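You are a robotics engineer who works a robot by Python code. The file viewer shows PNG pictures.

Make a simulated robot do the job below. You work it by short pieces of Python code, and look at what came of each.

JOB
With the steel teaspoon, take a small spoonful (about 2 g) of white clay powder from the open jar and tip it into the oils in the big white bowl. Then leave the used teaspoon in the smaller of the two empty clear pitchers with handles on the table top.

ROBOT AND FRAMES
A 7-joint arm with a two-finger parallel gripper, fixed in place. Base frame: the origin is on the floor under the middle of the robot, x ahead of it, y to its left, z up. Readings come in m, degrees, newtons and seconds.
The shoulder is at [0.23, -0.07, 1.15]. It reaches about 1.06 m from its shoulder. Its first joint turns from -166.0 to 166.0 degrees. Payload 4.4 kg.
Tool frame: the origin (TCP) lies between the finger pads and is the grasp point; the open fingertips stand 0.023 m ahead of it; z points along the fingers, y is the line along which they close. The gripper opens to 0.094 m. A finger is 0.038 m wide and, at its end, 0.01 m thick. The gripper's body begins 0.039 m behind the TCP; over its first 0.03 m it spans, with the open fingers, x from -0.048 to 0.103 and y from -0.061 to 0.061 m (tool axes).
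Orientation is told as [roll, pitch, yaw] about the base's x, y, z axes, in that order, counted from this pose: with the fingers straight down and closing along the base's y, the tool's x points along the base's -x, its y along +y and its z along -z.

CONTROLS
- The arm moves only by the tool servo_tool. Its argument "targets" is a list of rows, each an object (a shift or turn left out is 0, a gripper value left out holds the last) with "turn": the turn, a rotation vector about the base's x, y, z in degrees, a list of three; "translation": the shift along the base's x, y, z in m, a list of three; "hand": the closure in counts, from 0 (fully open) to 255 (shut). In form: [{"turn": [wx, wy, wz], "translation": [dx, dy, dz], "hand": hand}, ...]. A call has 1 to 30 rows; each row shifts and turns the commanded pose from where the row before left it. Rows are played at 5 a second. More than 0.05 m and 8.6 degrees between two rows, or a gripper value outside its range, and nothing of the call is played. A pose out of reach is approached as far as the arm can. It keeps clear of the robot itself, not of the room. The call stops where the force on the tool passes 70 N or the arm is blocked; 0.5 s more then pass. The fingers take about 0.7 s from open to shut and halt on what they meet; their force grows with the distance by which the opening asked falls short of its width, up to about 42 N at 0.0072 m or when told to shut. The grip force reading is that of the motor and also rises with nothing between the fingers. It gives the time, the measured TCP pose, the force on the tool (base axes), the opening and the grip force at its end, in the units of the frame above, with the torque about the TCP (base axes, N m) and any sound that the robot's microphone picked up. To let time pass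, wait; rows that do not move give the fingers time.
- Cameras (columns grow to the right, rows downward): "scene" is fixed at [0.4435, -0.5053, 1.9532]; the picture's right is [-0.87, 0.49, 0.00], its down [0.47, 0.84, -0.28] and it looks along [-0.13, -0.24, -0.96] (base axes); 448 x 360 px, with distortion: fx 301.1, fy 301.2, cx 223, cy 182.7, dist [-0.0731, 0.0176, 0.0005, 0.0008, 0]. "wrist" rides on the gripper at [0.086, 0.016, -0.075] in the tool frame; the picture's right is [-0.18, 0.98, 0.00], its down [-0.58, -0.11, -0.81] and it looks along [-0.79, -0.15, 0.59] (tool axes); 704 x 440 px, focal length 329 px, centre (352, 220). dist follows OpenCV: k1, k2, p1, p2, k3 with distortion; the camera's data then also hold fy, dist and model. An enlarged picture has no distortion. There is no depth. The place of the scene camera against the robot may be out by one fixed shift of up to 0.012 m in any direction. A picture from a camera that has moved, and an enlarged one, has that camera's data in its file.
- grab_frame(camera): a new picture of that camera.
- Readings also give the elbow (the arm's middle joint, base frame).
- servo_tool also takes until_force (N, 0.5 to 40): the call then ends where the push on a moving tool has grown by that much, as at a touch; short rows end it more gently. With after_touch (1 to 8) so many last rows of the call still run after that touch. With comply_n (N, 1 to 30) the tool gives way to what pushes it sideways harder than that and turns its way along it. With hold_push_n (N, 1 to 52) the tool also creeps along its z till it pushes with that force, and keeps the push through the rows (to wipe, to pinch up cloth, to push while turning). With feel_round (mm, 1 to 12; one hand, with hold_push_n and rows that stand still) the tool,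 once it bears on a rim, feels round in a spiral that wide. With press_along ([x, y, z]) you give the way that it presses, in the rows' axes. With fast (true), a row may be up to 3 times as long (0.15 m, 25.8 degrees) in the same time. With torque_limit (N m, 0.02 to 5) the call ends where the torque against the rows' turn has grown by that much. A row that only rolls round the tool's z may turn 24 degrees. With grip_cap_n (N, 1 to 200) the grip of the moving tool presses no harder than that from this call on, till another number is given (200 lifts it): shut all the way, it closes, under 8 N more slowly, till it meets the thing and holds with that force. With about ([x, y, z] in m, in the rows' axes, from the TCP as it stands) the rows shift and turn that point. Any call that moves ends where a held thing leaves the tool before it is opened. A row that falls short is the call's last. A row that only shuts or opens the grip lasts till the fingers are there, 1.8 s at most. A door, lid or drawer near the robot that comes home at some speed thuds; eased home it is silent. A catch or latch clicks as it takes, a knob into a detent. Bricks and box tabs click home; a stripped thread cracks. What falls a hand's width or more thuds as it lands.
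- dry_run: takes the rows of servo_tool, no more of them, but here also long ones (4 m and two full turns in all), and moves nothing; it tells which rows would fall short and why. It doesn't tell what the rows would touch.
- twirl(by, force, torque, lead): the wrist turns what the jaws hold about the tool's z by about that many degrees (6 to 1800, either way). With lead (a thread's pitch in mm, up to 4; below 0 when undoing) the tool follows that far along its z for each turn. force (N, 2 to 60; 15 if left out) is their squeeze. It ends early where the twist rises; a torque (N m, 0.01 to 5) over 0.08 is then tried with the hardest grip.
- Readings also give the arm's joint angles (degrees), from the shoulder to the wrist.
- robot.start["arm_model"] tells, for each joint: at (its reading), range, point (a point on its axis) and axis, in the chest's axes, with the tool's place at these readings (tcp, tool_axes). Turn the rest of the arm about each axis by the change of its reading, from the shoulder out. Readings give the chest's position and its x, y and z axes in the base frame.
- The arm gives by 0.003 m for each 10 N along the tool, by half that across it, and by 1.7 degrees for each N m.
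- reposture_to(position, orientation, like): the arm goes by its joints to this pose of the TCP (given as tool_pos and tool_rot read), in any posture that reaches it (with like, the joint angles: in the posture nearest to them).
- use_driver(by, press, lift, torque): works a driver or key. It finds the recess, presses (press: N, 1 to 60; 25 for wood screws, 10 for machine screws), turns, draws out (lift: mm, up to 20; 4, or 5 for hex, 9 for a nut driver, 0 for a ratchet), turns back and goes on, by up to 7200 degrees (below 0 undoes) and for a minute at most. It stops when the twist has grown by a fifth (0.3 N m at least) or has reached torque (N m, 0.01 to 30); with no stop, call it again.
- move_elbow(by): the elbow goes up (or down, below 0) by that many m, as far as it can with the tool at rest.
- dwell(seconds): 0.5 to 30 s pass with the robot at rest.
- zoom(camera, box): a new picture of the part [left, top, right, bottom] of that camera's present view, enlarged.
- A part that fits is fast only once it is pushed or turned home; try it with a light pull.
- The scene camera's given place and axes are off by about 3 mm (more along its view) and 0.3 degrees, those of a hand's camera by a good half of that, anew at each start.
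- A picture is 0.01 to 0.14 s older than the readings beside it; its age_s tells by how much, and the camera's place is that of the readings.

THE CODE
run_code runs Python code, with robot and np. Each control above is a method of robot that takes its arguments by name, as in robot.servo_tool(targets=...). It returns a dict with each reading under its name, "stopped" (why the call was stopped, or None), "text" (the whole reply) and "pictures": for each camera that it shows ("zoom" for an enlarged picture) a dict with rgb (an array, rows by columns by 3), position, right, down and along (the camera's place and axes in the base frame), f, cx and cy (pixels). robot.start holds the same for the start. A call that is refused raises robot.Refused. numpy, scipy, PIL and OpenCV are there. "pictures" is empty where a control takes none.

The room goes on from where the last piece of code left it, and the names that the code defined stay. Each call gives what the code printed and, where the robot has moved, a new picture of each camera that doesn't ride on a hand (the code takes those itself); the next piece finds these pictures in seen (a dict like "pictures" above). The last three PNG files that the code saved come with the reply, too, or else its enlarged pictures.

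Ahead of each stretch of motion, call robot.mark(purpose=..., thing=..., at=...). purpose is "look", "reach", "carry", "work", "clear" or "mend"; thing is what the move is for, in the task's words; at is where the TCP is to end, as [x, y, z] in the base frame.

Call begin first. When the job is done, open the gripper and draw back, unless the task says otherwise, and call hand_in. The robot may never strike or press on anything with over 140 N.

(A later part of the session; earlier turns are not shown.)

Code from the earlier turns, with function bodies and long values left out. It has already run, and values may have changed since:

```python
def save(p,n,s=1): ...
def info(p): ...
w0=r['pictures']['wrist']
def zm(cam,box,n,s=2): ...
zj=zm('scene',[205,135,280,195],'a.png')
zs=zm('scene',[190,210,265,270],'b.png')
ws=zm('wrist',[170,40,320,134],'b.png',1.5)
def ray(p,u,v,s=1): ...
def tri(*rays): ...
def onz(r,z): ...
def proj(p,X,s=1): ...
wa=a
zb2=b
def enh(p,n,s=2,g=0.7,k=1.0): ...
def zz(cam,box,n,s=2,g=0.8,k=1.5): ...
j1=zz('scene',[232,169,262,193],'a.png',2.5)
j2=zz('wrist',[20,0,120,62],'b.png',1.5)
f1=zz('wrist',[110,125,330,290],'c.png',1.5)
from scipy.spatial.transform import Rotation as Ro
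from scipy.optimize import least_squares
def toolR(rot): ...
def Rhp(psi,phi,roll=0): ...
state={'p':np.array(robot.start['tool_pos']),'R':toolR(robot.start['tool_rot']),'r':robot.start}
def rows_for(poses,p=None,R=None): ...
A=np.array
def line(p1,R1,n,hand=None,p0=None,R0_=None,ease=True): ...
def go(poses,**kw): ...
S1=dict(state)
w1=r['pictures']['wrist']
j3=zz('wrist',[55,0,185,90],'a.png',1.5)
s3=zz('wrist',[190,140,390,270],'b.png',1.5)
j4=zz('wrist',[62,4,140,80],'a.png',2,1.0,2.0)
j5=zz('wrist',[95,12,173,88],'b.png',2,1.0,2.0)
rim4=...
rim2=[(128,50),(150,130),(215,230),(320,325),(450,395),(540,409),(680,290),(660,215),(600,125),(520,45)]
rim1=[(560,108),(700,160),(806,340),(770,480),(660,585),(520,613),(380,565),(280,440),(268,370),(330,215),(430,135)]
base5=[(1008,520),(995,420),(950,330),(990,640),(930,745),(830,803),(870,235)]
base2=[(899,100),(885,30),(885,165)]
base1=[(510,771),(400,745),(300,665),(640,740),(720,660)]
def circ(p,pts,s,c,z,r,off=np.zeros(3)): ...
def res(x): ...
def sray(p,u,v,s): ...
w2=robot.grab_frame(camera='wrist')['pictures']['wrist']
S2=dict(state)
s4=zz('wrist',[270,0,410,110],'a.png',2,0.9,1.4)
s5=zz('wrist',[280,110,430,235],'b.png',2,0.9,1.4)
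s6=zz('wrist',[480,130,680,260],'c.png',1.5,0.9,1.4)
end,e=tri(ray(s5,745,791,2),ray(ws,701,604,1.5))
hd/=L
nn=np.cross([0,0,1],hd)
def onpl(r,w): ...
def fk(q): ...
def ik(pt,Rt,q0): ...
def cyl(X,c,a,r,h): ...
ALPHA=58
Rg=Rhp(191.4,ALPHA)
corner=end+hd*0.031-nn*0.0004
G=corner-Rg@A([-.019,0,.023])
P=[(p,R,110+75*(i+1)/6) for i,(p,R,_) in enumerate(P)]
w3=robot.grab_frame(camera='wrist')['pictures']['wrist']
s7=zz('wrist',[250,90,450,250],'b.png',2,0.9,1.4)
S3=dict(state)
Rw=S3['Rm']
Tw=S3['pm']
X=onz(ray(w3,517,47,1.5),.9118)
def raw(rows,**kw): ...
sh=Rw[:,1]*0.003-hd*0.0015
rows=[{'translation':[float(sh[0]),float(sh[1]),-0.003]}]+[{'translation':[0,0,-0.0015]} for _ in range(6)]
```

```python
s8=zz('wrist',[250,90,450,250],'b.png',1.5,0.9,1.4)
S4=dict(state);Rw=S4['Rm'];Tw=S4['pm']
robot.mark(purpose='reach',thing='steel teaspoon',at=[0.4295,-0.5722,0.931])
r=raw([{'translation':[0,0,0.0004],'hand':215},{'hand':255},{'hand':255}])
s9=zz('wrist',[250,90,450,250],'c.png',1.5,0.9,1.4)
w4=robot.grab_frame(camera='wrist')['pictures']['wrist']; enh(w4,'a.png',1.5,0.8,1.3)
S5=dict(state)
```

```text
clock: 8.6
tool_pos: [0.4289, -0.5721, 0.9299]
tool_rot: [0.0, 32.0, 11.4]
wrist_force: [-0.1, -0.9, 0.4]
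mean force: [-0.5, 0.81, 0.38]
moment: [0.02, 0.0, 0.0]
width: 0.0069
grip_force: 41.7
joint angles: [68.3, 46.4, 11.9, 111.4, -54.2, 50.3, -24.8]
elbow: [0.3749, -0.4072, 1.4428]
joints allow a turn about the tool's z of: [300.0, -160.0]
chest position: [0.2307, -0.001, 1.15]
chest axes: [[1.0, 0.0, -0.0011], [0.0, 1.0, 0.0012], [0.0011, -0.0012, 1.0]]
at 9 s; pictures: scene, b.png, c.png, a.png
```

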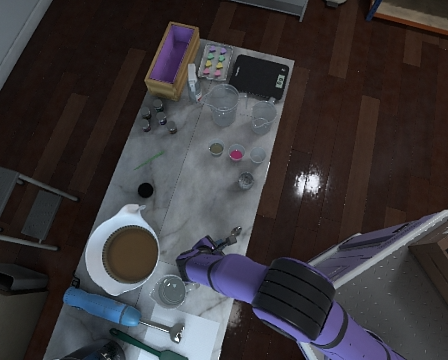

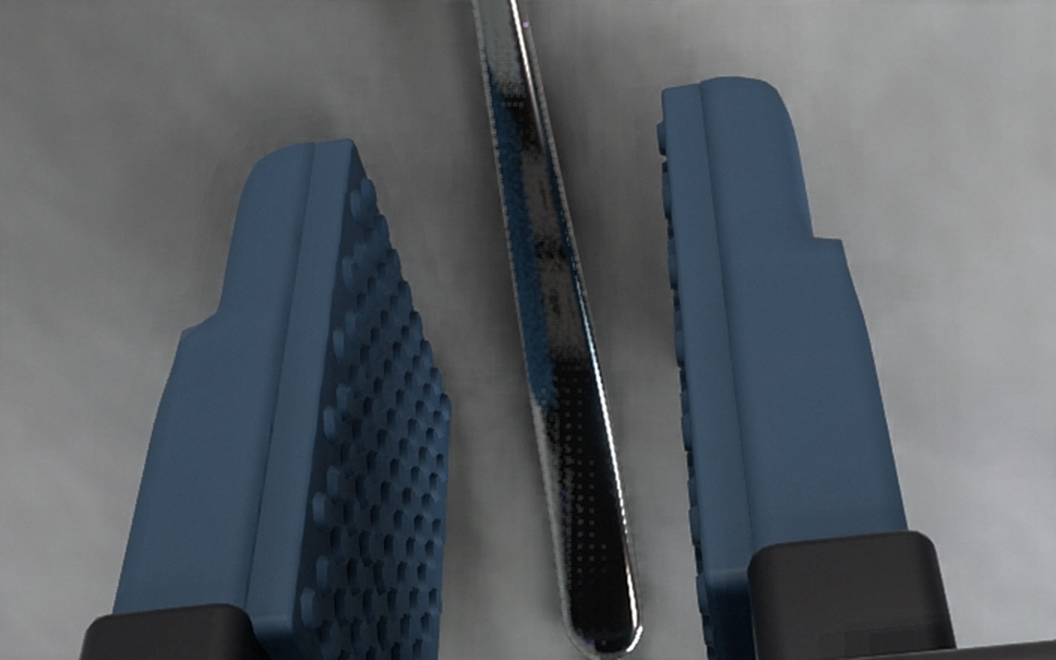

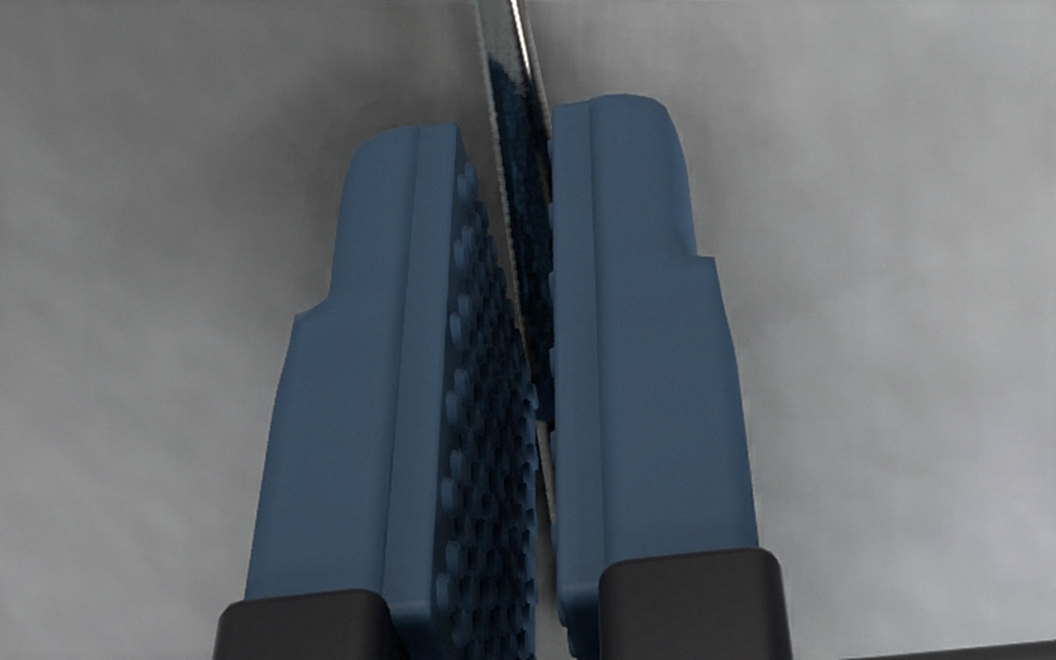

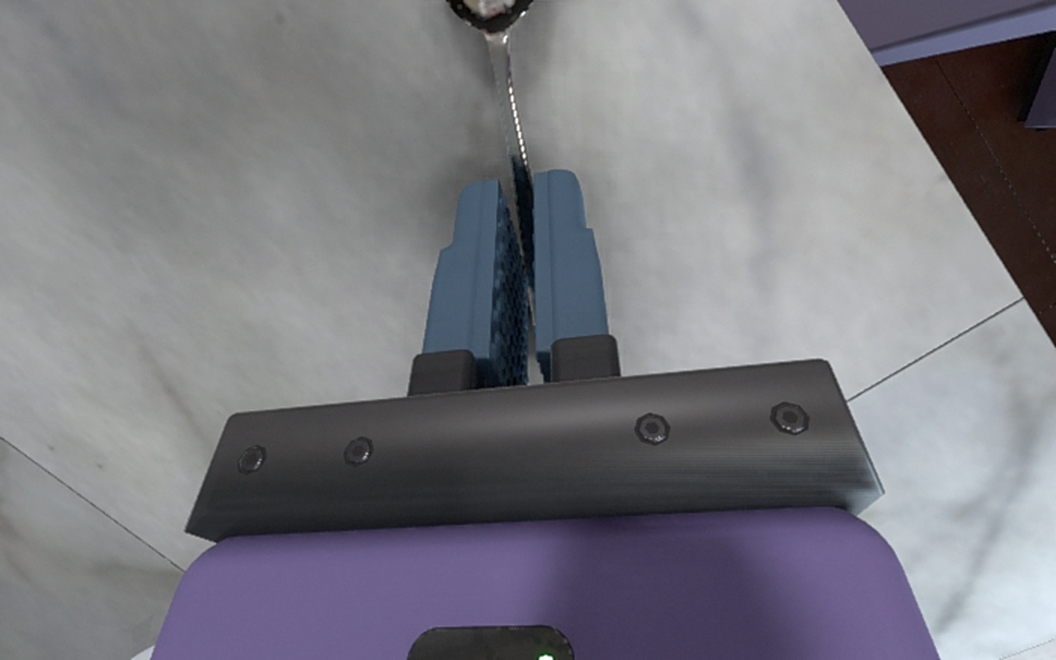

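```python
S0={'pm':A(robot.start['tool_pos']),'Rm':toolR(robot.start['tool_rot'])}
def camR(p): return np.c_[p['right'],p['down'],p['along']]
for S,w in [(S0,w0),(S1,w1),(S2,w2),(S3,w3),(S4,s8),(S5,w4)]:
    print(S['Rm'].T@(w['position']-S['pm']),S['Rm'].T@w['along'],S['Rm'].T@w['right'],w['position'], fk(A(S['r']['joint angles']))[0]-S['pm'] if 'r' in S else '')
obs={ # name: list of (pic,u,v,scale,view)
'seam':[(wa,665,39,1.5,0),(s6,425,291,1.5,2),(w3,1016,297,1.5,3),(zb2,856,305,2,'s'),(w4,1023,298,1.5,4)],
'towel':[(wa,1001,328,1.5,0),(w2,961,527,1.5,2),(zb2,729,583,2,'s')],
'sp1':[(ws,203,302,1.5,0),(s4,12,592,2,2),(w3,306,30,1.5,3),(zs,399,127,2,'s')],
'sp2':[(wa,689,498,1.5,0),(zb2,521,429,2,'s')],
'sp3':[(j5,1300,393,2,1),(zs,0,0,2,None)],
'tip':[(s4,620,0,2,2),(ws,309,107,1.5,0),(s3,390,56,1.5,1),(zs,603,200,2,'s')],
'neck':[(s4,694,650,2,2),(ws,452,307,1.5,0),(s3,442,275,1.5,1),(w3,517,49,1.5,3),(zs,490,314,2,'s')],
'end':[(s7,853,862,2,3),(s5,745,791,2,2),(ws,701,604,1.5,0),(zs,243,531,2,'s')],
'B':[(j1,433,317,2.5,'s'),(j4,795,528,2,1),(j2,447,54,1.5,0)],
's2':[(j1,322,452,2.5,'s'),(j4,910,737,2,1),(j2,608,182,1.5,0)],
's3':[(j1,430,472,2.5,'s'),(j4,965,632,2,1)],
'peak':[(j1,490,222,2.5,'s'),(j4,715,410,2,1)],
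'tipB':[(j2,778,248,1.5,0),(j3,627,577,1.5,1)],
't3':[(j2,825,187,1.5,0),(j3,697,527,1.5,1)],
}
del obs['sp3']
names=list(obs);TAB={'seam','towel','sp1','sp2'}
def cray(x,p,u,v,s,view):
    o,d=ray(p,u,v,s);C=camR(p)
    if view=='s': return o+x[6:9],Ro.from_rotvec(x[9:12]).apply(d)
    k=12+6*view
    return o+C@x[0:3]+x[k:k+3],Ro.from_rotvec(C@x[3:6]+x[k+3:k+6]).apply(d)
NJ=42
def res(x):
    out=[x[0:3]/.0017,x[3:6]/np.radians(.17),x[6:9]/.008,x[9:12]/np.radians(.3)]
    for v in range(5): out+=[x[12+6*v:15+6*v]/.0005,x[15+6*v:18+6*v]/np.radians(.08)]
    c=x[NJ:NJ+2];zr,rr,rb,zt=x[NJ+2:NJ+6];out.append([(zt-.9)/.001])
    for pic,pts,s,view,z,r_ in [(j4,rim4,2,1,zr,rr),(j2,rim2,1.5,0,zr,rr),(j1,rim1,2.5,'s',zr,rr),(j5,base5,2,1,zt+.0015,rb),(j2,base2,1.5,0,zt+.0015,rb),(j1,base1,2.5,'s',zt+.0015,rb)]:
        out.append([(np.hypot(*(onz(cray(x,pic,*uv,s,view),z)[:2]-c))-r_)/.0008 for uv in pts])
    for i,n in enumerate(names):
        X=x[NJ+6+3*i:NJ+9+3*i]
        if n in TAB: out.append([(X[2]-zt)/(.0003 if n!='seam' else .001)])
        for ob in obs[n]:
            o,d=cray(x,*ob);out.append(np.cross(X-o,d)/.0005)
    return np.concatenate(out)
x0=np.r_[np.zeros(NJ),.2345,-.722,.955,.025,.026,.9,np.concatenate([tri(*[ray(*ob[:4]) for ob in obs[n]])[0] for n in names])]
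f=least_squares(res,x0,x_scale=.001);xb=f.x
cov=np.linalg.inv(f.jac.T@f.jac);sd=np.sqrt(np.diag(cov))
print('cost',f.cost,len(f.fun),'mount',xb[:3],np.degrees(xb[3:6]),'scene',xb[6:9],np.degrees(xb[9:12]))
print('jar',xb[NJ:NJ+6],sd[NJ:NJ+6])
PT={n:xb[NJ+6+3*i:NJ+9+3*i] for i,n in enumerate(names)}
for n in PT: print(n,PT[n])
```

```text
[ 0.0866  0.0163 -0.0745] [-0.7923 -0.1465  0.5923] [-0.183   0.9831 -0.0017] [ 0.131  -0.3563  1.3749] 
[ 0.0867  0.0154 -0.0747] [-0.7924 -0.1486  0.5916] [-0.1847  0.9828 -0.0005] [ 0.2988 -0.4609  1.2481] [-0.0005  0.0003  0.0012]
[ 0.0874  0.0149 -0.0746] [-0.7924 -0.1485  0.5917] [-0.185   0.9828 -0.001 ] [ 0.4046 -0.5479  1.1251] [-0.0009  0.0003  0.001 ]
[ 0.0869  0.0162 -0.0737] [-0.7919 -0.1508  0.5918] [-0.1853  0.9826  0.0023] [ 0.3909 -0.5676  1.0447] [-0.001  0.001  0.002]
[ 0.0862  0.016  -0.0738] [-0.7926 -0.149   0.5913] [-0.1848  0.9828 -0.    ] [ 0.3932 -0.5634  1.0389] [-0.0015  0.0013  0.001 ]
[ 0.0858  0.0155 -0.0753] [-0.7926 -0.1482  0.5915] [-0.1826  0.9832  0.0017] [ 0.3936 -0.5634  1.0392] [-0.0007  0.0011  0.0015]
cost 37.02884828771159 221 mount [-0.0007  0.0013 -0.0031] [-0.0618  0.0299  0.0226] scene [ 0.0033  0.001  -0.0041] [ 0.123  -0.2274 -0.1325]
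jar [ 0.2338 -0.725   0.9568  0.0252  0.0251  0.8993] [0.0012 0.0019 0.001  0.0002 0.0004 0.0008]
seam [ 0.4313 -0.4369  0.8988]
towel [ 0.544  -0.3593  0.8993]
sp1 [ 0.3695 -0.6445  0.8992]
sp2 [ 0.597  -0.4659  0.8992]
tip [ 0.3287 -0.5941  0.9083]
neck [ 0.3739 -0.584   0.9117]
end [ 0.4656 -0.5657  0.9011]
B [ 0.2322 -0.7423  0.9183]
s2 [ 0.2482 -0.7362  0.9168]
s3 [ 0.24   -0.7293  0.9168]
peak [ 0.2227 -0.748   0.9182]
tipB [ 0.2586 -0.7224  0.9164]
t3 [ 0.2527 -0.7084  0.9199]
at 9 s; pictures: none, as the robot has not moved
```

```python
JC=xb[NJ:NJ+2].copy()
def axdist(r):
    o,d=r;n=np.cross(d,[0,0,1]);n/=np.linalg.norm(n);dist=(np.r_[JC,0]-o)@n
    t=((JC-o[:2])@d[:2])/(d[:2]@d[:2]);return round(dist,4),round(o[2]+t*d[2],4)
print([axdist(cray(xb,j4,*uv,2,1)) for uv in [(530,70),(690,100),(780,118),(880,160),(980,195),(1160,265),(620,790),(700,818),(800,835),(960,855)]])
print([axdist(cray(xb,j1,*uv,2.5,'s')) for uv in [(245,360),(225,470),(812,390),(800,460)]])
tip,neck,end=PT['tip'],PT['neck'],PT['end']
hd=(tip-end);hd[2]=0;L=np.linalg.norm(hd);hd/=L;nn=np.cross([0,0,1],hd);print(L,np.degrees(np.arctan2(hd[1],hd[0]))%360,(neck-end)@nn)
def onpl2(r,w):
    o,d=r;t=(w-(o-end)@nn)/(d@nn);X=o+t*d;return np.array([(tip-X)@hd,X[2]-.8995])
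for uv,w in [((437,178),-.0135),((455,208),-.0133),((345,243),.0135),((360,260),.0133)]: print(onpl2(cray(xb,ws,*uv,1.5,0),w))
for uv,w in [((488,180),-.0135),((354,150),.0135)]: print(onpl2(cray(xb,s3,*uv,1.5,1),w))
for uv in [(452,307),(470,335),(490,362),(520,394),(560,438),(600,482),(640,525),(670,562),(692,592)]: print(onpl2(cray(xb,ws,*uv,1.5,0),0))
sc=zz('scene',[205,215,255,255],'c.png',2,0.8,1.6); scg=sc
nk0=zz('wrist',[280,0,380,62],'a.png',1.5,0.9,1.4)
```

```text
[(np.float64(-0.0235), np.float64(0.9651)), (np.float64(-0.0256), np.float64(0.9518)), (np.float64(-0.0267), np.float64(0.9439)), (np.float64(-0.0265), np.float64(0.9341)), (np.float64(-0.0268), np.float64(0.9238)), (np.float64(-0.0268), np.float64(0.9034)), (np.float64(0.0246), np.float64(0.9565)), (np.float64(0.0256), np.float64(0.9493)), (np.float64(0.0256), np.float64(0.9395)), (np.float64(0.025), np.float64(0.9224))]
[(np.float64(0.0269), np.float64(0.9418)), (np.float64(0.0271), np.float64(0.9042)), (np.float64(-0.025), np.float64(0.9751)), (np.float64(-0.026), np.float64(0.9535))]
0.13986018136146558 191.73093469982348 -0.0007018197530556006
[0.023  0.0074]
[0.0294 0.0084]
[0.0268 0.0084]
[0.0312 0.0082]
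[0.0288 0.0053]
[0.0174 0.0067]
[0.0462 0.0116]
[0.0527 0.0127]
[0.0597 0.0129]
[0.0697 0.0108]
[0.0837 0.0083]
[0.0984 0.0057]
[0.1137 0.0027]
[0.1261 0.0018]
[0.1356 0.0019]
at 9 s; pictures: c.png, a.png
```

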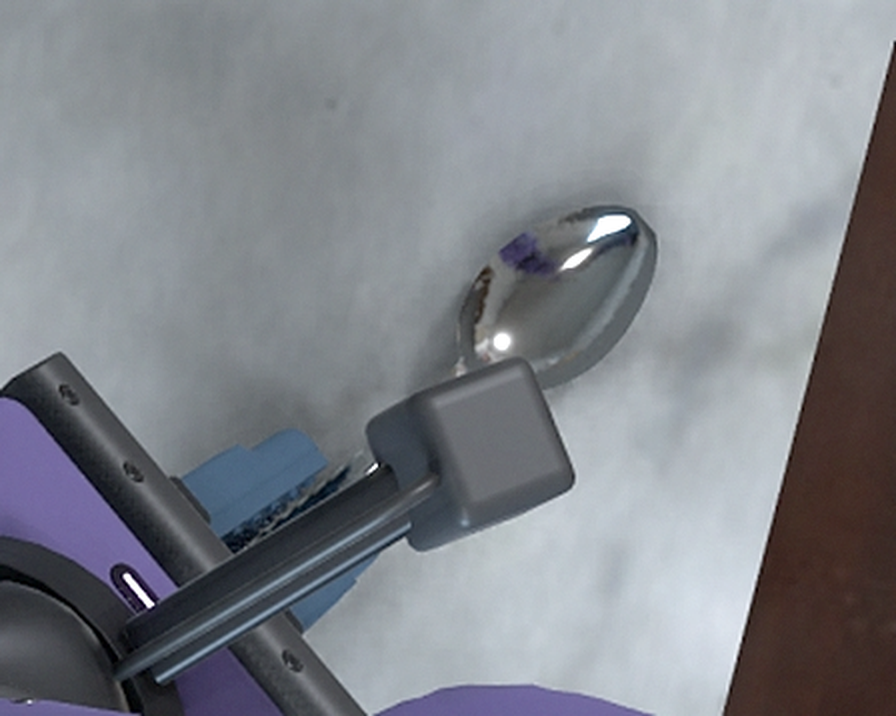

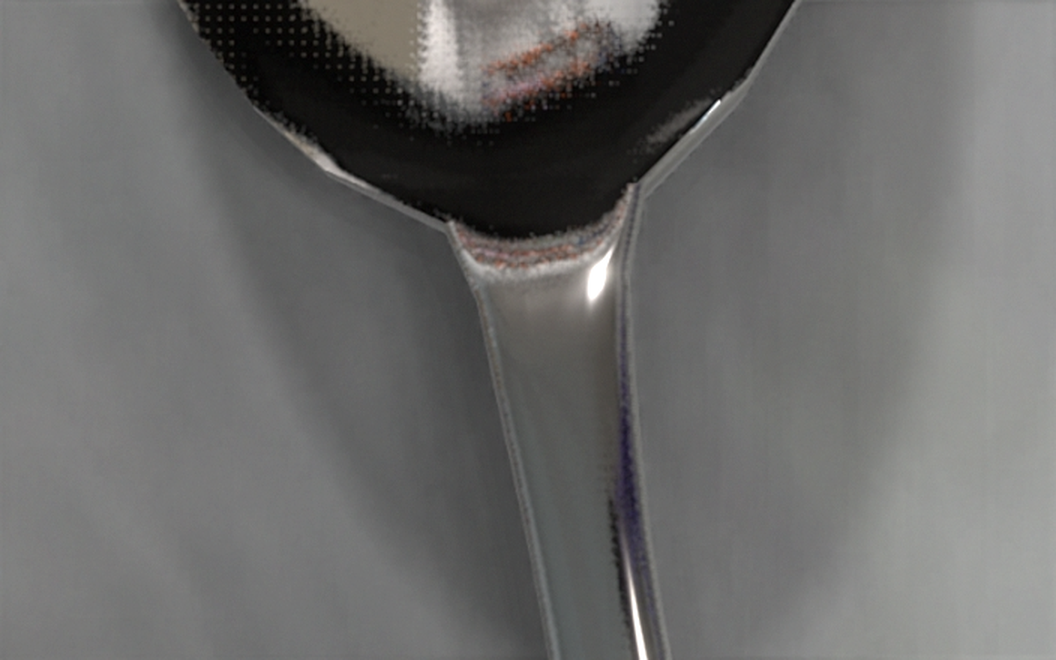

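```python
print('tip now',onz(cray(xb,scg,637,211,2,'s'),.908),'before',onz(cray(xb,zs,603,200,2,'s'),.908))
views=[(S0,w0),(S1,w1),(S2,w2),(S3,w3),(S4,s8),(S5,w4)]
M=Ro.from_matrix([S['Rm'].T@camR(w) for S,w in views]).mean().as_matrix()
tc=np.mean([S['Rm'].T@(w['position']-S['pm']) for S,w in views],0);print(tc)
def toolpose(w):
    R=Ro.from_matrix(camR(w)).as_matrix()@M.T;return w['position']-R@tc,R
Tg,Rgm=toolpose(w4);print(Tg,Ro.from_matrix(Rgm@Rg.T).as_rotvec(degrees=True))
print('neck in grip',Rgm.T@(onz(cray(xb,nk0,545,230,1.5,4),.9115)-Tg))
tipT=Rgm.T@(A([tip[0],tip[1],.908])-Tg);print('tipT',tipT,'neckT',Rgm.T@(neck-Tg))
# spoon points (u back from tip, w, height over tip) in lying frame
us=A([0,.002,.005,.0106,.017,.023,.029,.034,.039,.043,.0458]);ws_=A([.003,.0055,.008,.0106,.0128,.0135,.013,.0115,.0088,.0055,.003])
rimh=A([0,0,-.0003,-.0006,-.0006,-.0004,0,.0006,.0015,.0025,.0032]);keel=A([-.0008,-.002,-.0037,-.0058,-.0075,-.0085,-.0085,-.0075,-.0052,-.002,.001])
SP=[]
for u,w,h,k in zip(us,ws_,rimh,keel):
    for t in np.linspace(-1,1,9): SP.append((u,w*t,k+(h-k)*t*t))
for u in np.arange(.046,.14,.001):
    top=np.interp(u,[.046,.053,.06,.07,.084,.098,.114,.126,.14],[.0118,.0131,.0133,.0115,.0087,.006,.003,.002,.002])-.0085
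    for t in(-1,1): SP.append((u,t*.0022,top-.0022))
SP=A(SP)
def jarclear(rt,zt,th):
    th=np.radians(th);c,s=np.cos(th),np.sin(th)
    r=rt-SP[:,0]*c+SP[:,2]*s;z=zt+SP[:,0]*s+SP[:,2]*c;rad=np.hypot(r,SP[:,1])
    dn=np.hypot(np.maximum(.023-rad,0),np.maximum(np.maximum(z-.957,.947-z),0))
    dw=np.where(z<.95,.0247-rad,1)
    d=np.minimum(dn,dw);near=r<0
    return d[near].min() if near.any() else 1,d[~near].min() if (~near).any() else 1,z.min()
for rt,zt in [(-.004,.917),(0,.905),(.006,.905),(.012,.905),(.018,.905),(.0225,.905),(.0225,.911),(.0225,.917),(.0225,.924),(.022,.931),(.021,.938),(.0205,.945),(.0205,.952),(.0205,.96)]:
    th=next((t for t in np.arange(-10,90,.5) if jarclear(rt,zt,t)[0]>.002 and all(jarclear(rt,zt,t+k)[0]>.002 for k in(1,2))),None)
    print(rt,zt,th,A(jarclear(rt,zt,th)) if th is not None else '')
PSI=240
def pose_tip(X,psi,th):
    R=Rhp(psi,ALPHA+th);return A(X)-R@tipT,R
hJ=A([np.cos(np.radians(PSI)),np.sin(np.radians(PSI))])
def jp(rt,zt,th): return pose_tip(np.r_[JC+hJ*rt,zt],PSI,th)
state['p'],state['R']=Tg,Rgm
pl=[jp(0,.98,70),jp(0,.905,70),jp(.0225,.905,50),jp(.02,.96,10),jp(.02,.99,-4)]
for p,R in pl: print(p,p+R@A([.103,.016,-.06]))
print(robot.dry_run(targets=rows_for(pl))['text'])
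```

```text
tip now [ 0.3288 -0.596   0.908 ] before [ 0.329  -0.5958  0.908 ]
[ 0.0866  0.0157 -0.0744]
[ 0.4301 -0.5721  0.9302] [-0.0251 -0.0027  0.1249]
neck in grip [ 0.0391 -0.0009  0.0465]
tipT [ 0.0762 -0.0013  0.0738] neckT [ 0.0389 -0.0005  0.0461]
-0.004 0.917 73.5 [0.0022 1.     0.9168]
0 0.905 66.0 [0.0023 0.0217 0.9047]
0.006 0.905 60.5 [0.0022 0.0141 0.9046]
0.012 0.905 56.5 [0.0025 0.0117 0.9046]
0.018 0.905 52.5 [0.0023 0.0065 0.9045]
0.0225 0.905 50.0 [0.0023 0.002  0.9045]
0.0225 0.911 46.0 [0.0024 0.002  0.9104]
0.0225 0.917 41.0 [0.0021 0.002  0.9164]
0.0225 0.924 36.0 [0.0025 0.002  0.9234]
0.022 0.931 30.0 [0.0021 0.0025 0.9303]
0.021 0.938 24.5 [0.0023 0.0035 0.9367]
0.0205 0.945 18.5 [0.0021 0.003  0.9429]
0.0205 0.952 12.0 [0.0022 0.0023 0.9482]
0.0205 0.96 3.5 [0.002  0.0034 0.9529]
[ 0.24   -0.7117  1.0851] [ 0.1671 -0.806   1.069 ]
[ 0.24   -0.7117  1.0101] [ 0.1671 -0.806   0.994 ]
[ 0.2462 -0.7008  0.9988] [ 0.1741 -0.7937  1.024 ]
[ 0.2718 -0.6565  0.9999] [ 0.2214 -0.7118  1.0941]
[ 0.2752 -0.6507  1.0049] [ 0.2373 -0.6843  1.114 ]
every row is in reach
at 9 s; pictures: scene
```

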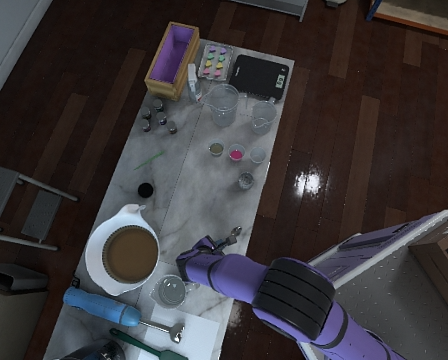

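```python
def bez(pts,t):
    pts=[A(p,float) for p in pts]
    while len(pts)>1: pts=[a*(1-t)+b*t for a,b in zip(pts,pts[1:])]
    return pts[0]
def ez(t,k=0.6): return (1-k)*t+k*(3*t*t-2*t**3)
def chk(P):
    rows=rows_for(P);print(len(rows),'rows; max step',max(np.linalg.norm(r['translation']) for r in rows),max(np.linalg.norm(r['turn']) for r in rows));return rows
def go(poses,**kw):
    r=robot.servo_tool(targets=rows_for(poses),**kw)
    state['r']=r; state['w']=robot.grab_frame(camera='wrist')['pictures']['wrist']
    state['pm'],state['Rm']=toolpose(state['w'])
    if r['stopped'] is None: state['p'],state['R']=A(poses[-1][0]),poses[-1][1]
    else: state['p'],state['R']=state['pm'],state['Rm']
    print(r['text'])
    print('err mm',(state['pm']-poses[-1][0])*1e3,'deg',np.degrees(Ro.from_matrix(state['Rm']@poses[-1][1].T).as_rotvec()),'tip',state['pm']+state['Rm']@tipT)
    return r
tip0=Tg+Rgm@tipT;hov=np.r_[JC+hJ*(-.002),.972]
N=16;P=[]
for i in range(1,N+1):
    t=ez(i/N);a=ez(max(0,(i-1)/(N-1)))
    P.append(pose_tip(bez([tip0,tip0+A([0,0,.075]),hov+A([.01,.015,.05]),hov],t),191.5+(PSI-191.5)*a,68*a))
rows=chk(P);print(robot.dry_run(targets=rows)['text'])
robot.mark(purpose='carry',thing='steel teaspoon to the open jar of white clay',at=[float(v) for v in P[-1][0]])
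r=go(P);S6=dict(state);w5=state['w'];enh(w5,'a.png',1.5,.8,1.3)
nk1=zz('wrist',[280,0,380,62],'b.png',1.5,0.9,1.4)
sc2=zz('scene',[205,135,290,215],'c.png',2,0.8,1.6)
```

```text
16 rows; max step 0.028415681807076147 7.230244864185489
every row is in reach
clock: 10.6
tool_pos: [0.3781, -0.5887, 1.0294]
tool_rot: [0.3, 10.7, 26.9]
wrist_force: [0.3, 0.3, -0.2]
moment: [0.01, 0.01, 0.02]
width: 0.0
grip_force: 31.6
joint angles: [91.7, 33.4, 26.5, 116.5, -41.2, 39.7, -62.4]
elbow: [0.2404, -0.3554, 1.5174]
joints allow a turn about the tool's z of: [330.0, -130.0]
chest position: [0.2303, -0.0011, 1.15]
chest axes: [[1.0, -0.0005, -0.0008], [0.0005, 1.0, 0.0012], [0.0008, -0.0012, 1.0]]
stopped in row 8: the held thing left the tool; the commanded pose is now the measured one
err mm [134.626  118.8458 -45.7409] deg [-32.3854  34.5551 -31.0701] tip [ 0.2989 -0.6291  0.9724]
at 11 s; pictures: scene, a.png, b.png, c.png
```

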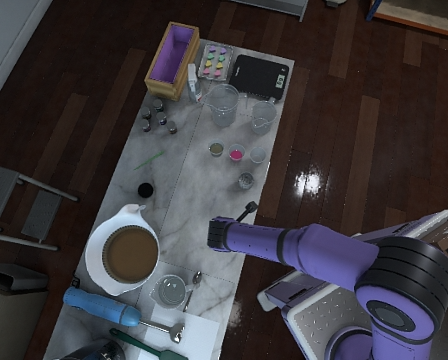

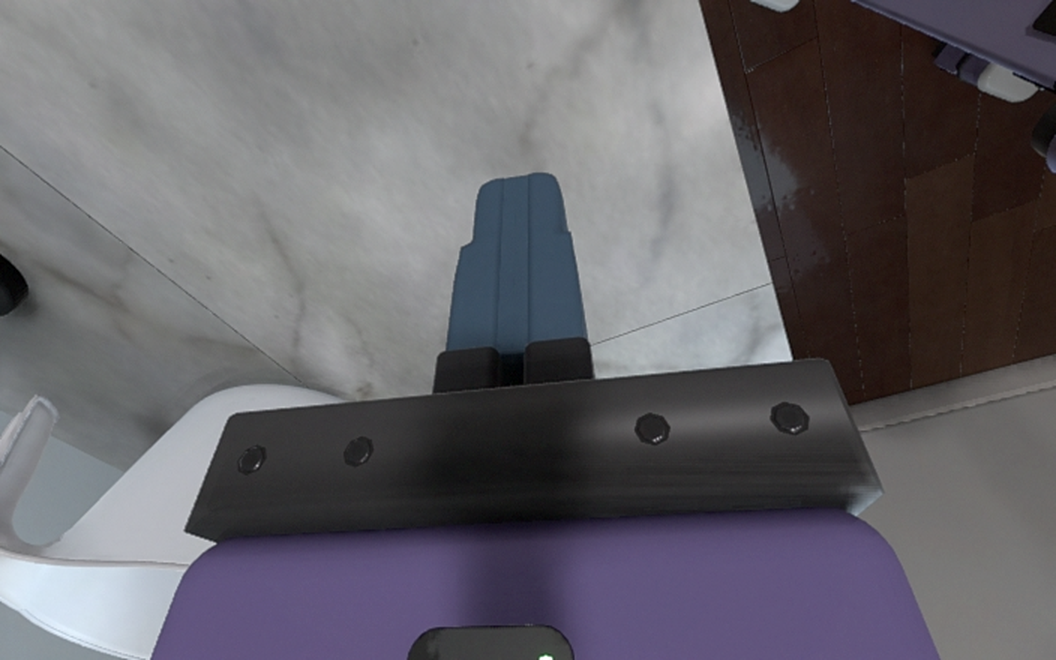

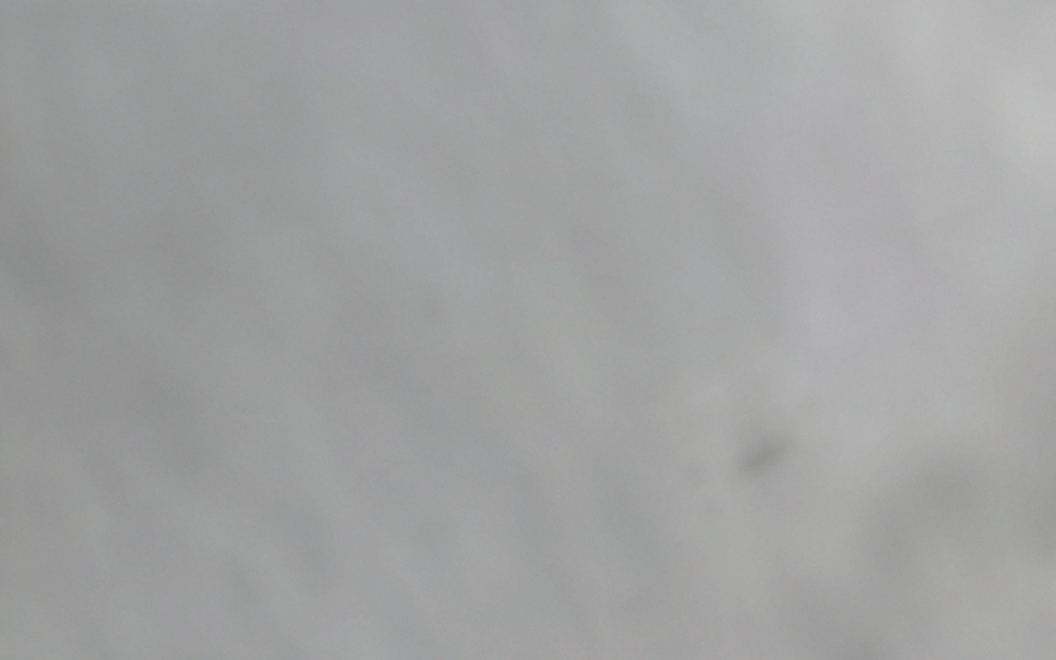

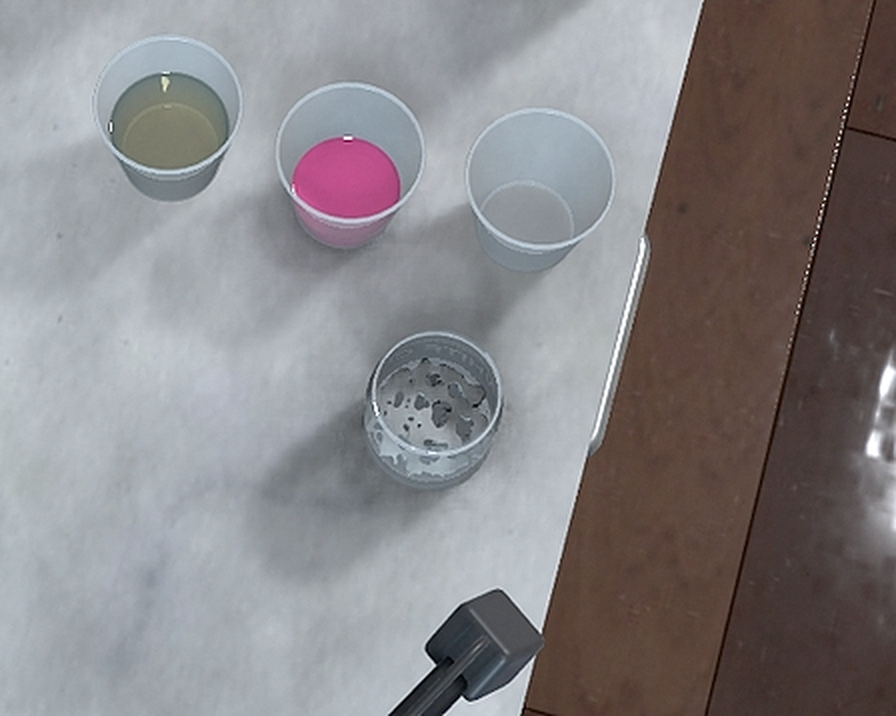

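```python
d1=zz('scene',[145,255,225,325],'a.png',2.5,0.8,1.6);info(d1)
d2=zz('scene',[60,170,280,360],'b.png',2.5,0.8,1.6)
d3=zz('scene',[172,263,222,318],'c.png',2.5,0.8,1.6)
```

```text
{'position': array([ 0.4435, -0.5053,  1.9532]), 'right': array([-0.8739,  0.4861,  0.    ]), 'down': array([ 0.4671,  0.8397, -0.2771]), 'along': array([-0.1347, -0.2422, -0.9608]), 'f': 1486.0, 'cx': 415.7, 'cy': -358.1, 'age_s': 0.099} (358, 448, 3)
at 11 s; pictures: a.png, b.png, c.png
```

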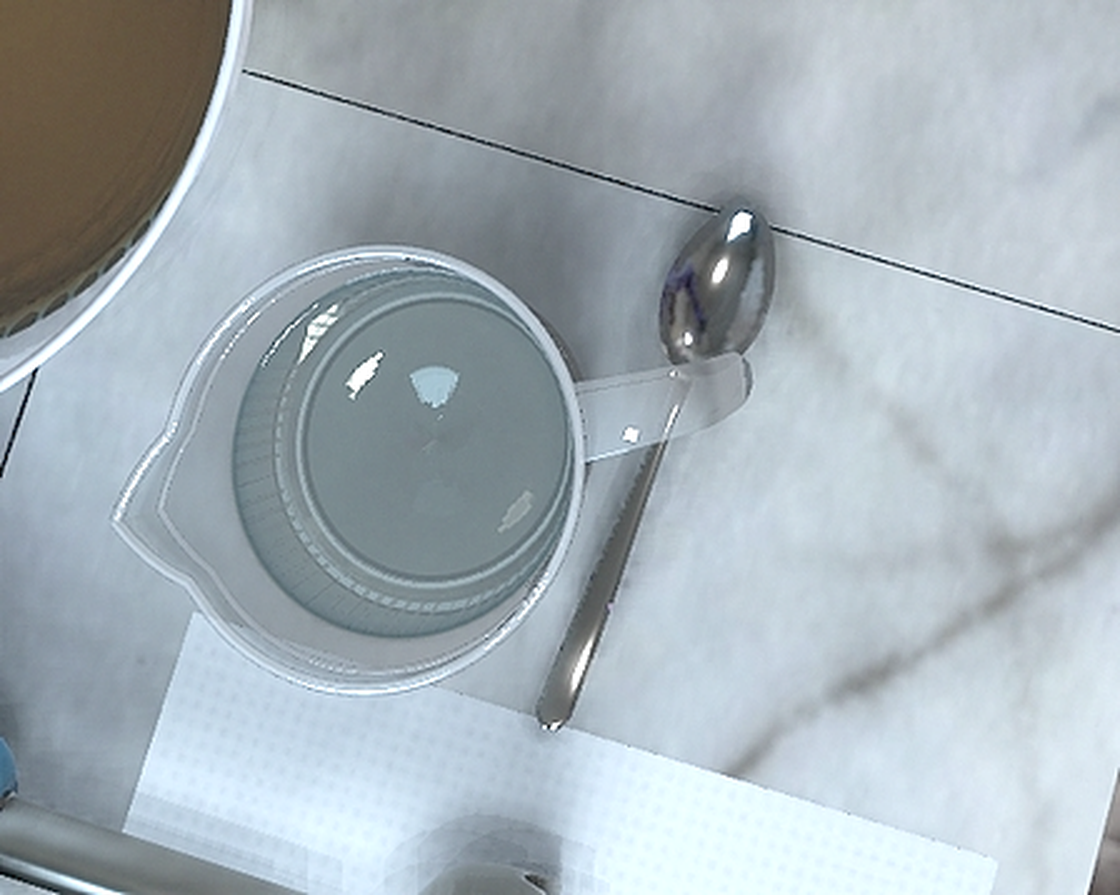

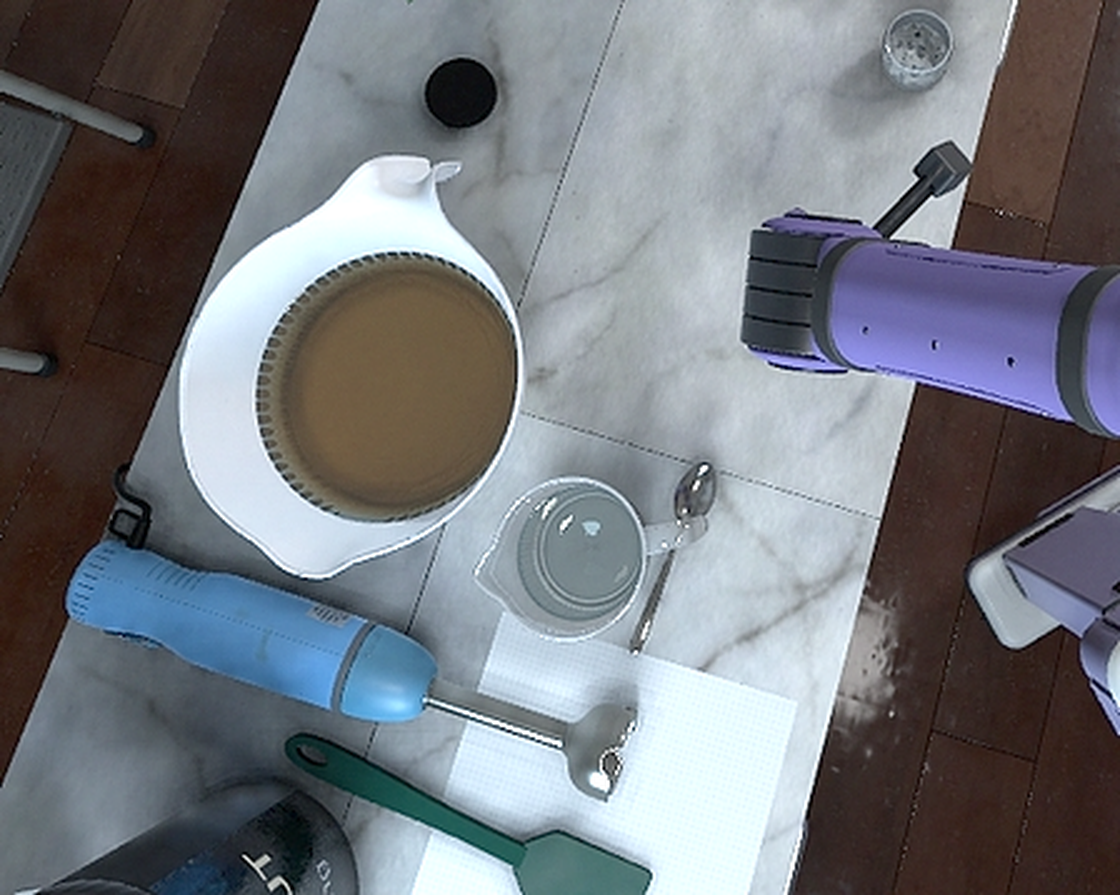

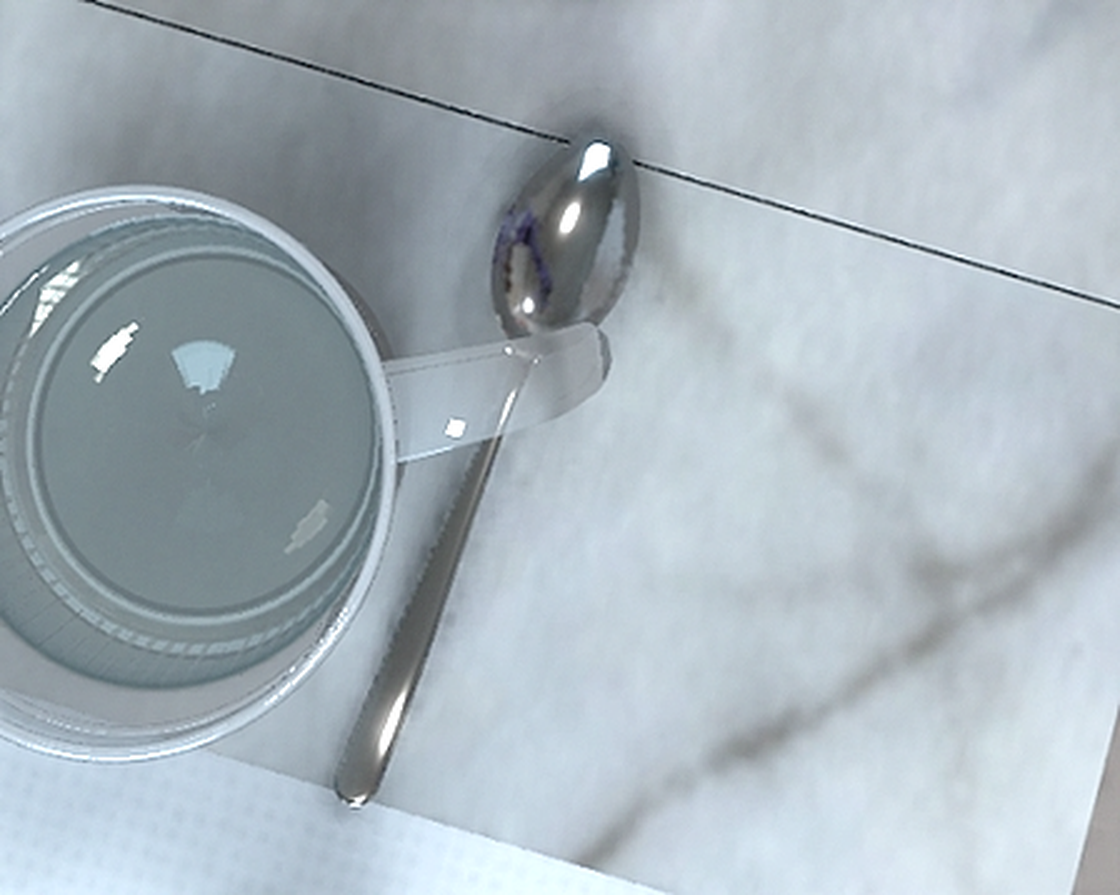

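```python
def sz(p,u,v,s,z): return onz(cray(xb,p,u,v,s,'s'),z)
tip2=sz(d3,603,134,2.5,.908);end2=sz(d3,353,807,2.5,.902);print(tip2,end2,np.linalg.norm(tip2-end2))
h2=tip2-end2;h2[2]=0;h2/=np.linalg.norm(h2);n2=np.cross([0,0,1],h2);print('heading',np.degrees(np.arctan2(h2[1],h2[0]))%360)
def sl(X): return A([(X-end2)@h2,(X-end2)@n2,X[2]-.8995])
def fitc(P):
    P=A(P)[:,:2];f=least_squares(lambda x:np.hypot(*(P-x[:2]).T)-x[2],np.r_[P.mean(0),.04]);return f.x
rimp=[(400,246),(500,280),(570,365),(587,460),(560,570),(470,668),(360,695),(260,660),(250,297),(190,365)]
for z in(1.0,1.008): 
    c=fitc([sz(d1,*uv,2.5,z) for uv in rimp]);print(z,c,sl(np.r_[c[:2],z]))
print('base',fitc([sz(d1,*uv,2.5,.903) for uv in [(300,440),(440,298),(440,583),(340,340),(540,540),(340,540)]]))
print('low end',tri(cray(xb,zb2,590,312,2,'s'),cray(xb,wa,545,457,1.5,0)))
print('joint',tri(cray(xb,zb2,499,338,2,'s'),cray(xb,f1,908,337,1.5,0)))
for uv,z in [((388,362),1.003),((398,463),1.003),((500,342),1.0),((500,436),1.0),((590,322),.93),((610,365),.93),((560,410),.96),((600,390),.94)]:
    print(uv,sl(sz(d3,*uv,2.5,z)))
E0=sz(zb2,856,305,2,.8995);E1=sz(zj,668,714,2,.8995);print('edge',E0,E1,np.degrees(np.arctan2(*(E1-E0)[[1,0]]))%360)
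print('old/new pitcher spout',sz(zb2,237,397,2,1.008),sz(d1,112,520,2.5,1.008))
print(state['r']['joint angles'],state['pm'])
enh(wa,'a.png',1.5,0.8,1.4)
g1=zz('scene',[200,190,300,270],'b.png',2,0.8,1.6)
```

```text
[ 0.5233 -0.5341  0.908 ] [ 0.6299 -0.443   0.902 ] 0.14033115872837004
heading 220.51579729404168
1.0 [ 0.6226 -0.5219  0.051 ] [0.0568 0.0553 0.1005]
1.008 [ 0.6211 -0.5218  0.0505] [0.0579 0.0542 0.1085]
base [ 0.6228 -0.5217  0.0365]
low end (array([ 0.541 , -0.4969,  0.931 ]), [0.000348811781151336, 0.00034881178115133234])
joint (array([ 0.5725, -0.5065,  1.0132]), [0.0004547838884194933, 0.00045478388841943887])
(388, 362) [0.0913 0.0163 0.1035]
(398, 463) [0.0754 0.0078 0.1035]
(500, 342) [ 0.1017 -0.0019  0.1005]
(500, 436) [ 0.0862 -0.0082  0.1005]
(590, 322) [ 0.106  -0.0125  0.0305]
(610, 365) [ 0.0997 -0.0193  0.0305]
(560, 410) [ 0.0908 -0.0148  0.0605]
(600, 390) [ 0.0953 -0.0197  0.0405]
edge [ 0.4311 -0.4368  0.8995] [ 0.2064 -0.6601  0.8995] 224.8119382584647
old/new pitcher spout [ 0.6814 -0.5403  1.008 ] [ 0.6814 -0.5416  1.008 ]
[91.7, 33.4, 26.5, 116.5, -41.2, 39.7, -62.4] [ 0.3774 -0.588   1.0308]
at 11 s; pictures: a.png, b.png
```

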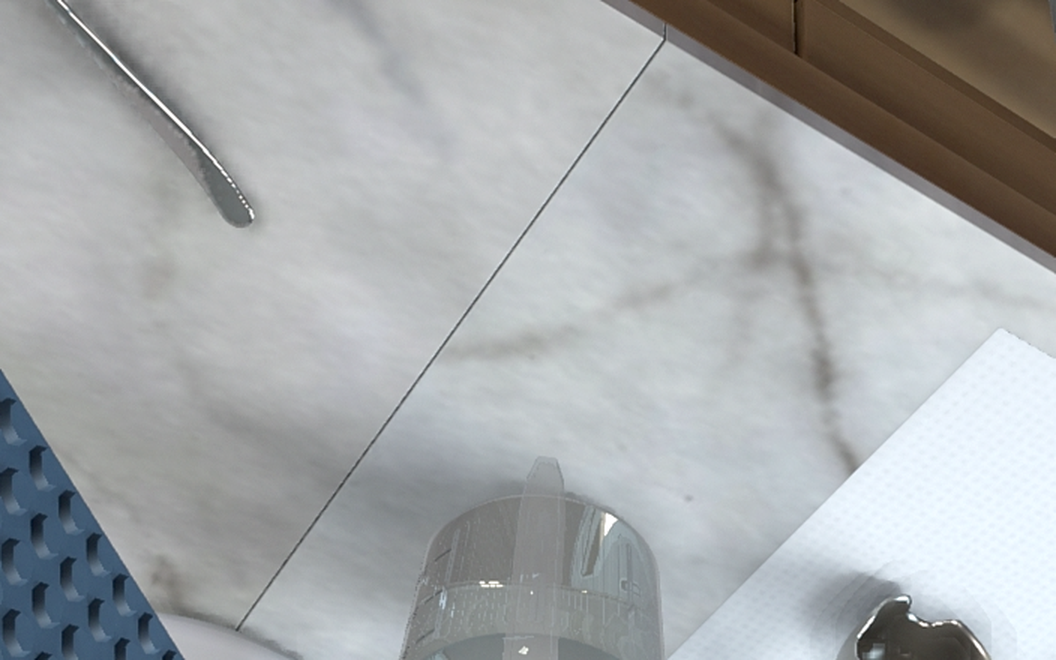

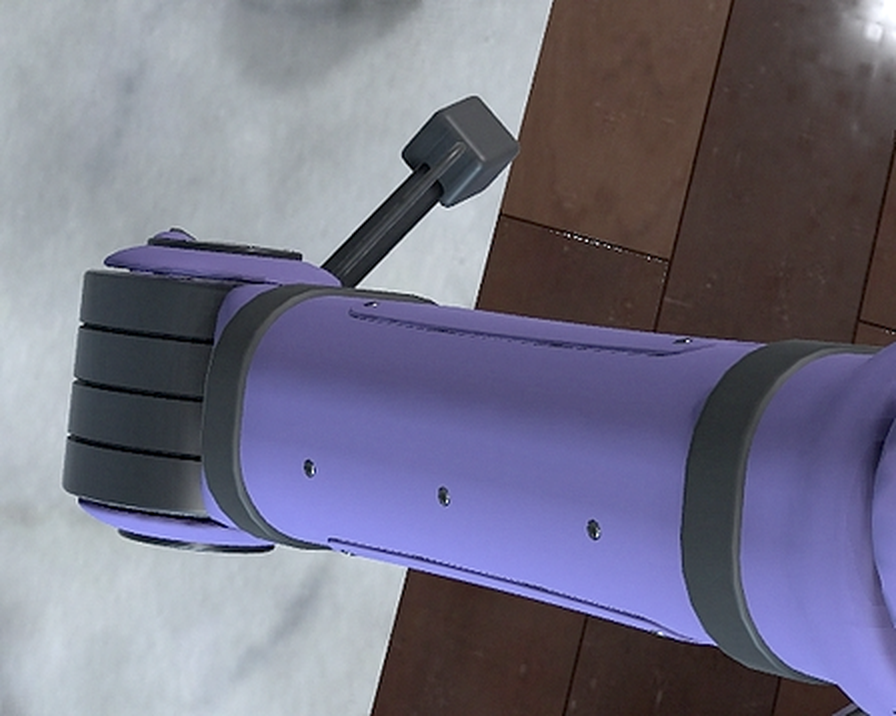

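```python
TZ=.8995
cT=A([.018,-.052,.024])   # working corner of the -y finger
def hookR(psi,phi,roll=3.5):
    h=A([np.cos(np.radians(psi)),np.sin(np.radians(psi)),0]);R=Rhp(psi,phi)
    Rr=Ro.from_rotvec(h*np.radians(roll)).as_matrix()
    if (Rr@R)[2,1]<0: Rr=Rr.T
    return Rr@R
def sp(s,lat,z): X=end2+h2*s+n2*lat;X[2]=TZ+z;return X
Rh=hookR(213,126);Ph=sp(.165,0,.02)-Rh@cT
print(Ph,Rh[:,1],'cam low',Ph+Rh@A([.103,.0,-.055]))
state['p'],state['R']=state['pm'],state['Rm']
P=line(Ph,Rh,9);P=[(p,R,max(0,255-45*(i+1))) for i,(p,R,_) in enumerate(P)]
rows=chk(P);print(robot.dry_run(targets=rows)['text'])
qq=ik(Ph,Rh,A(state['r']['joint angles']));print(qq,fk(qq)[2][5],fk(qq)[2][3])
robot.mark(purpose='mend',thing='steel teaspoon, dropped beside the third pitcher',at=[float(v) for v in Ph])
r=go(P);S7=dict(state);w6=state['w'];enh(w6,'a.png',1.5,.8,1.3)
g2=zz('scene',[165,215,275,310],'b.png',2.5,0.8,1.6)
g3=zz('wrist',[100,60,400,260],'c.png',2,0.8,1.4)
```

```text
[ 0.4776 -0.508   0.9526] [-0.5436  0.8371  0.061 ] cam low [ 0.3801 -0.5701  0.9366]
9 rows; max step 0.020803655023511673 6.513440442101363
every row is in reach
[114.7107  61.4672  57.0729 117.3045 -24.1032  35.6652 -81.8647] [ 0.3951 -0.5719  1.0956] [ 0.0861 -0.4667  1.3529]
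clock: 13.0
tool_pos: [0.478, -0.5084, 0.9521]
tool_rot: [4.3, -35.8, 30.3]
wrist_force: [1.1, 0.6, 0.4]
moment: [-0.02, -0.02, -0.02]
width: 0.094
grip_force: 0.1
joint angles: [112.4, 58.5, 53.4, 117.4, -17.2, 34.0, -87.9]
elbow: [0.1062, -0.4611, 1.3708]
joints allow a turn about the tool's z of: [330.0, -130.0]
chest position: [0.2303, -0.0011, 1.15]
chest axes: [[1.0, 0.0, -0.0008], [0.0, 1.0, 0.0013], [0.0008, -0.0013, 1.0]]
err mm [-0.6723 -0.5193 -0.5797] deg [-0.0177  0.1681 -0.0924] tip [ 0.4585 -0.5142  0.8477]
at 13 s; pictures: scene, a.png, b.png, c.png
```

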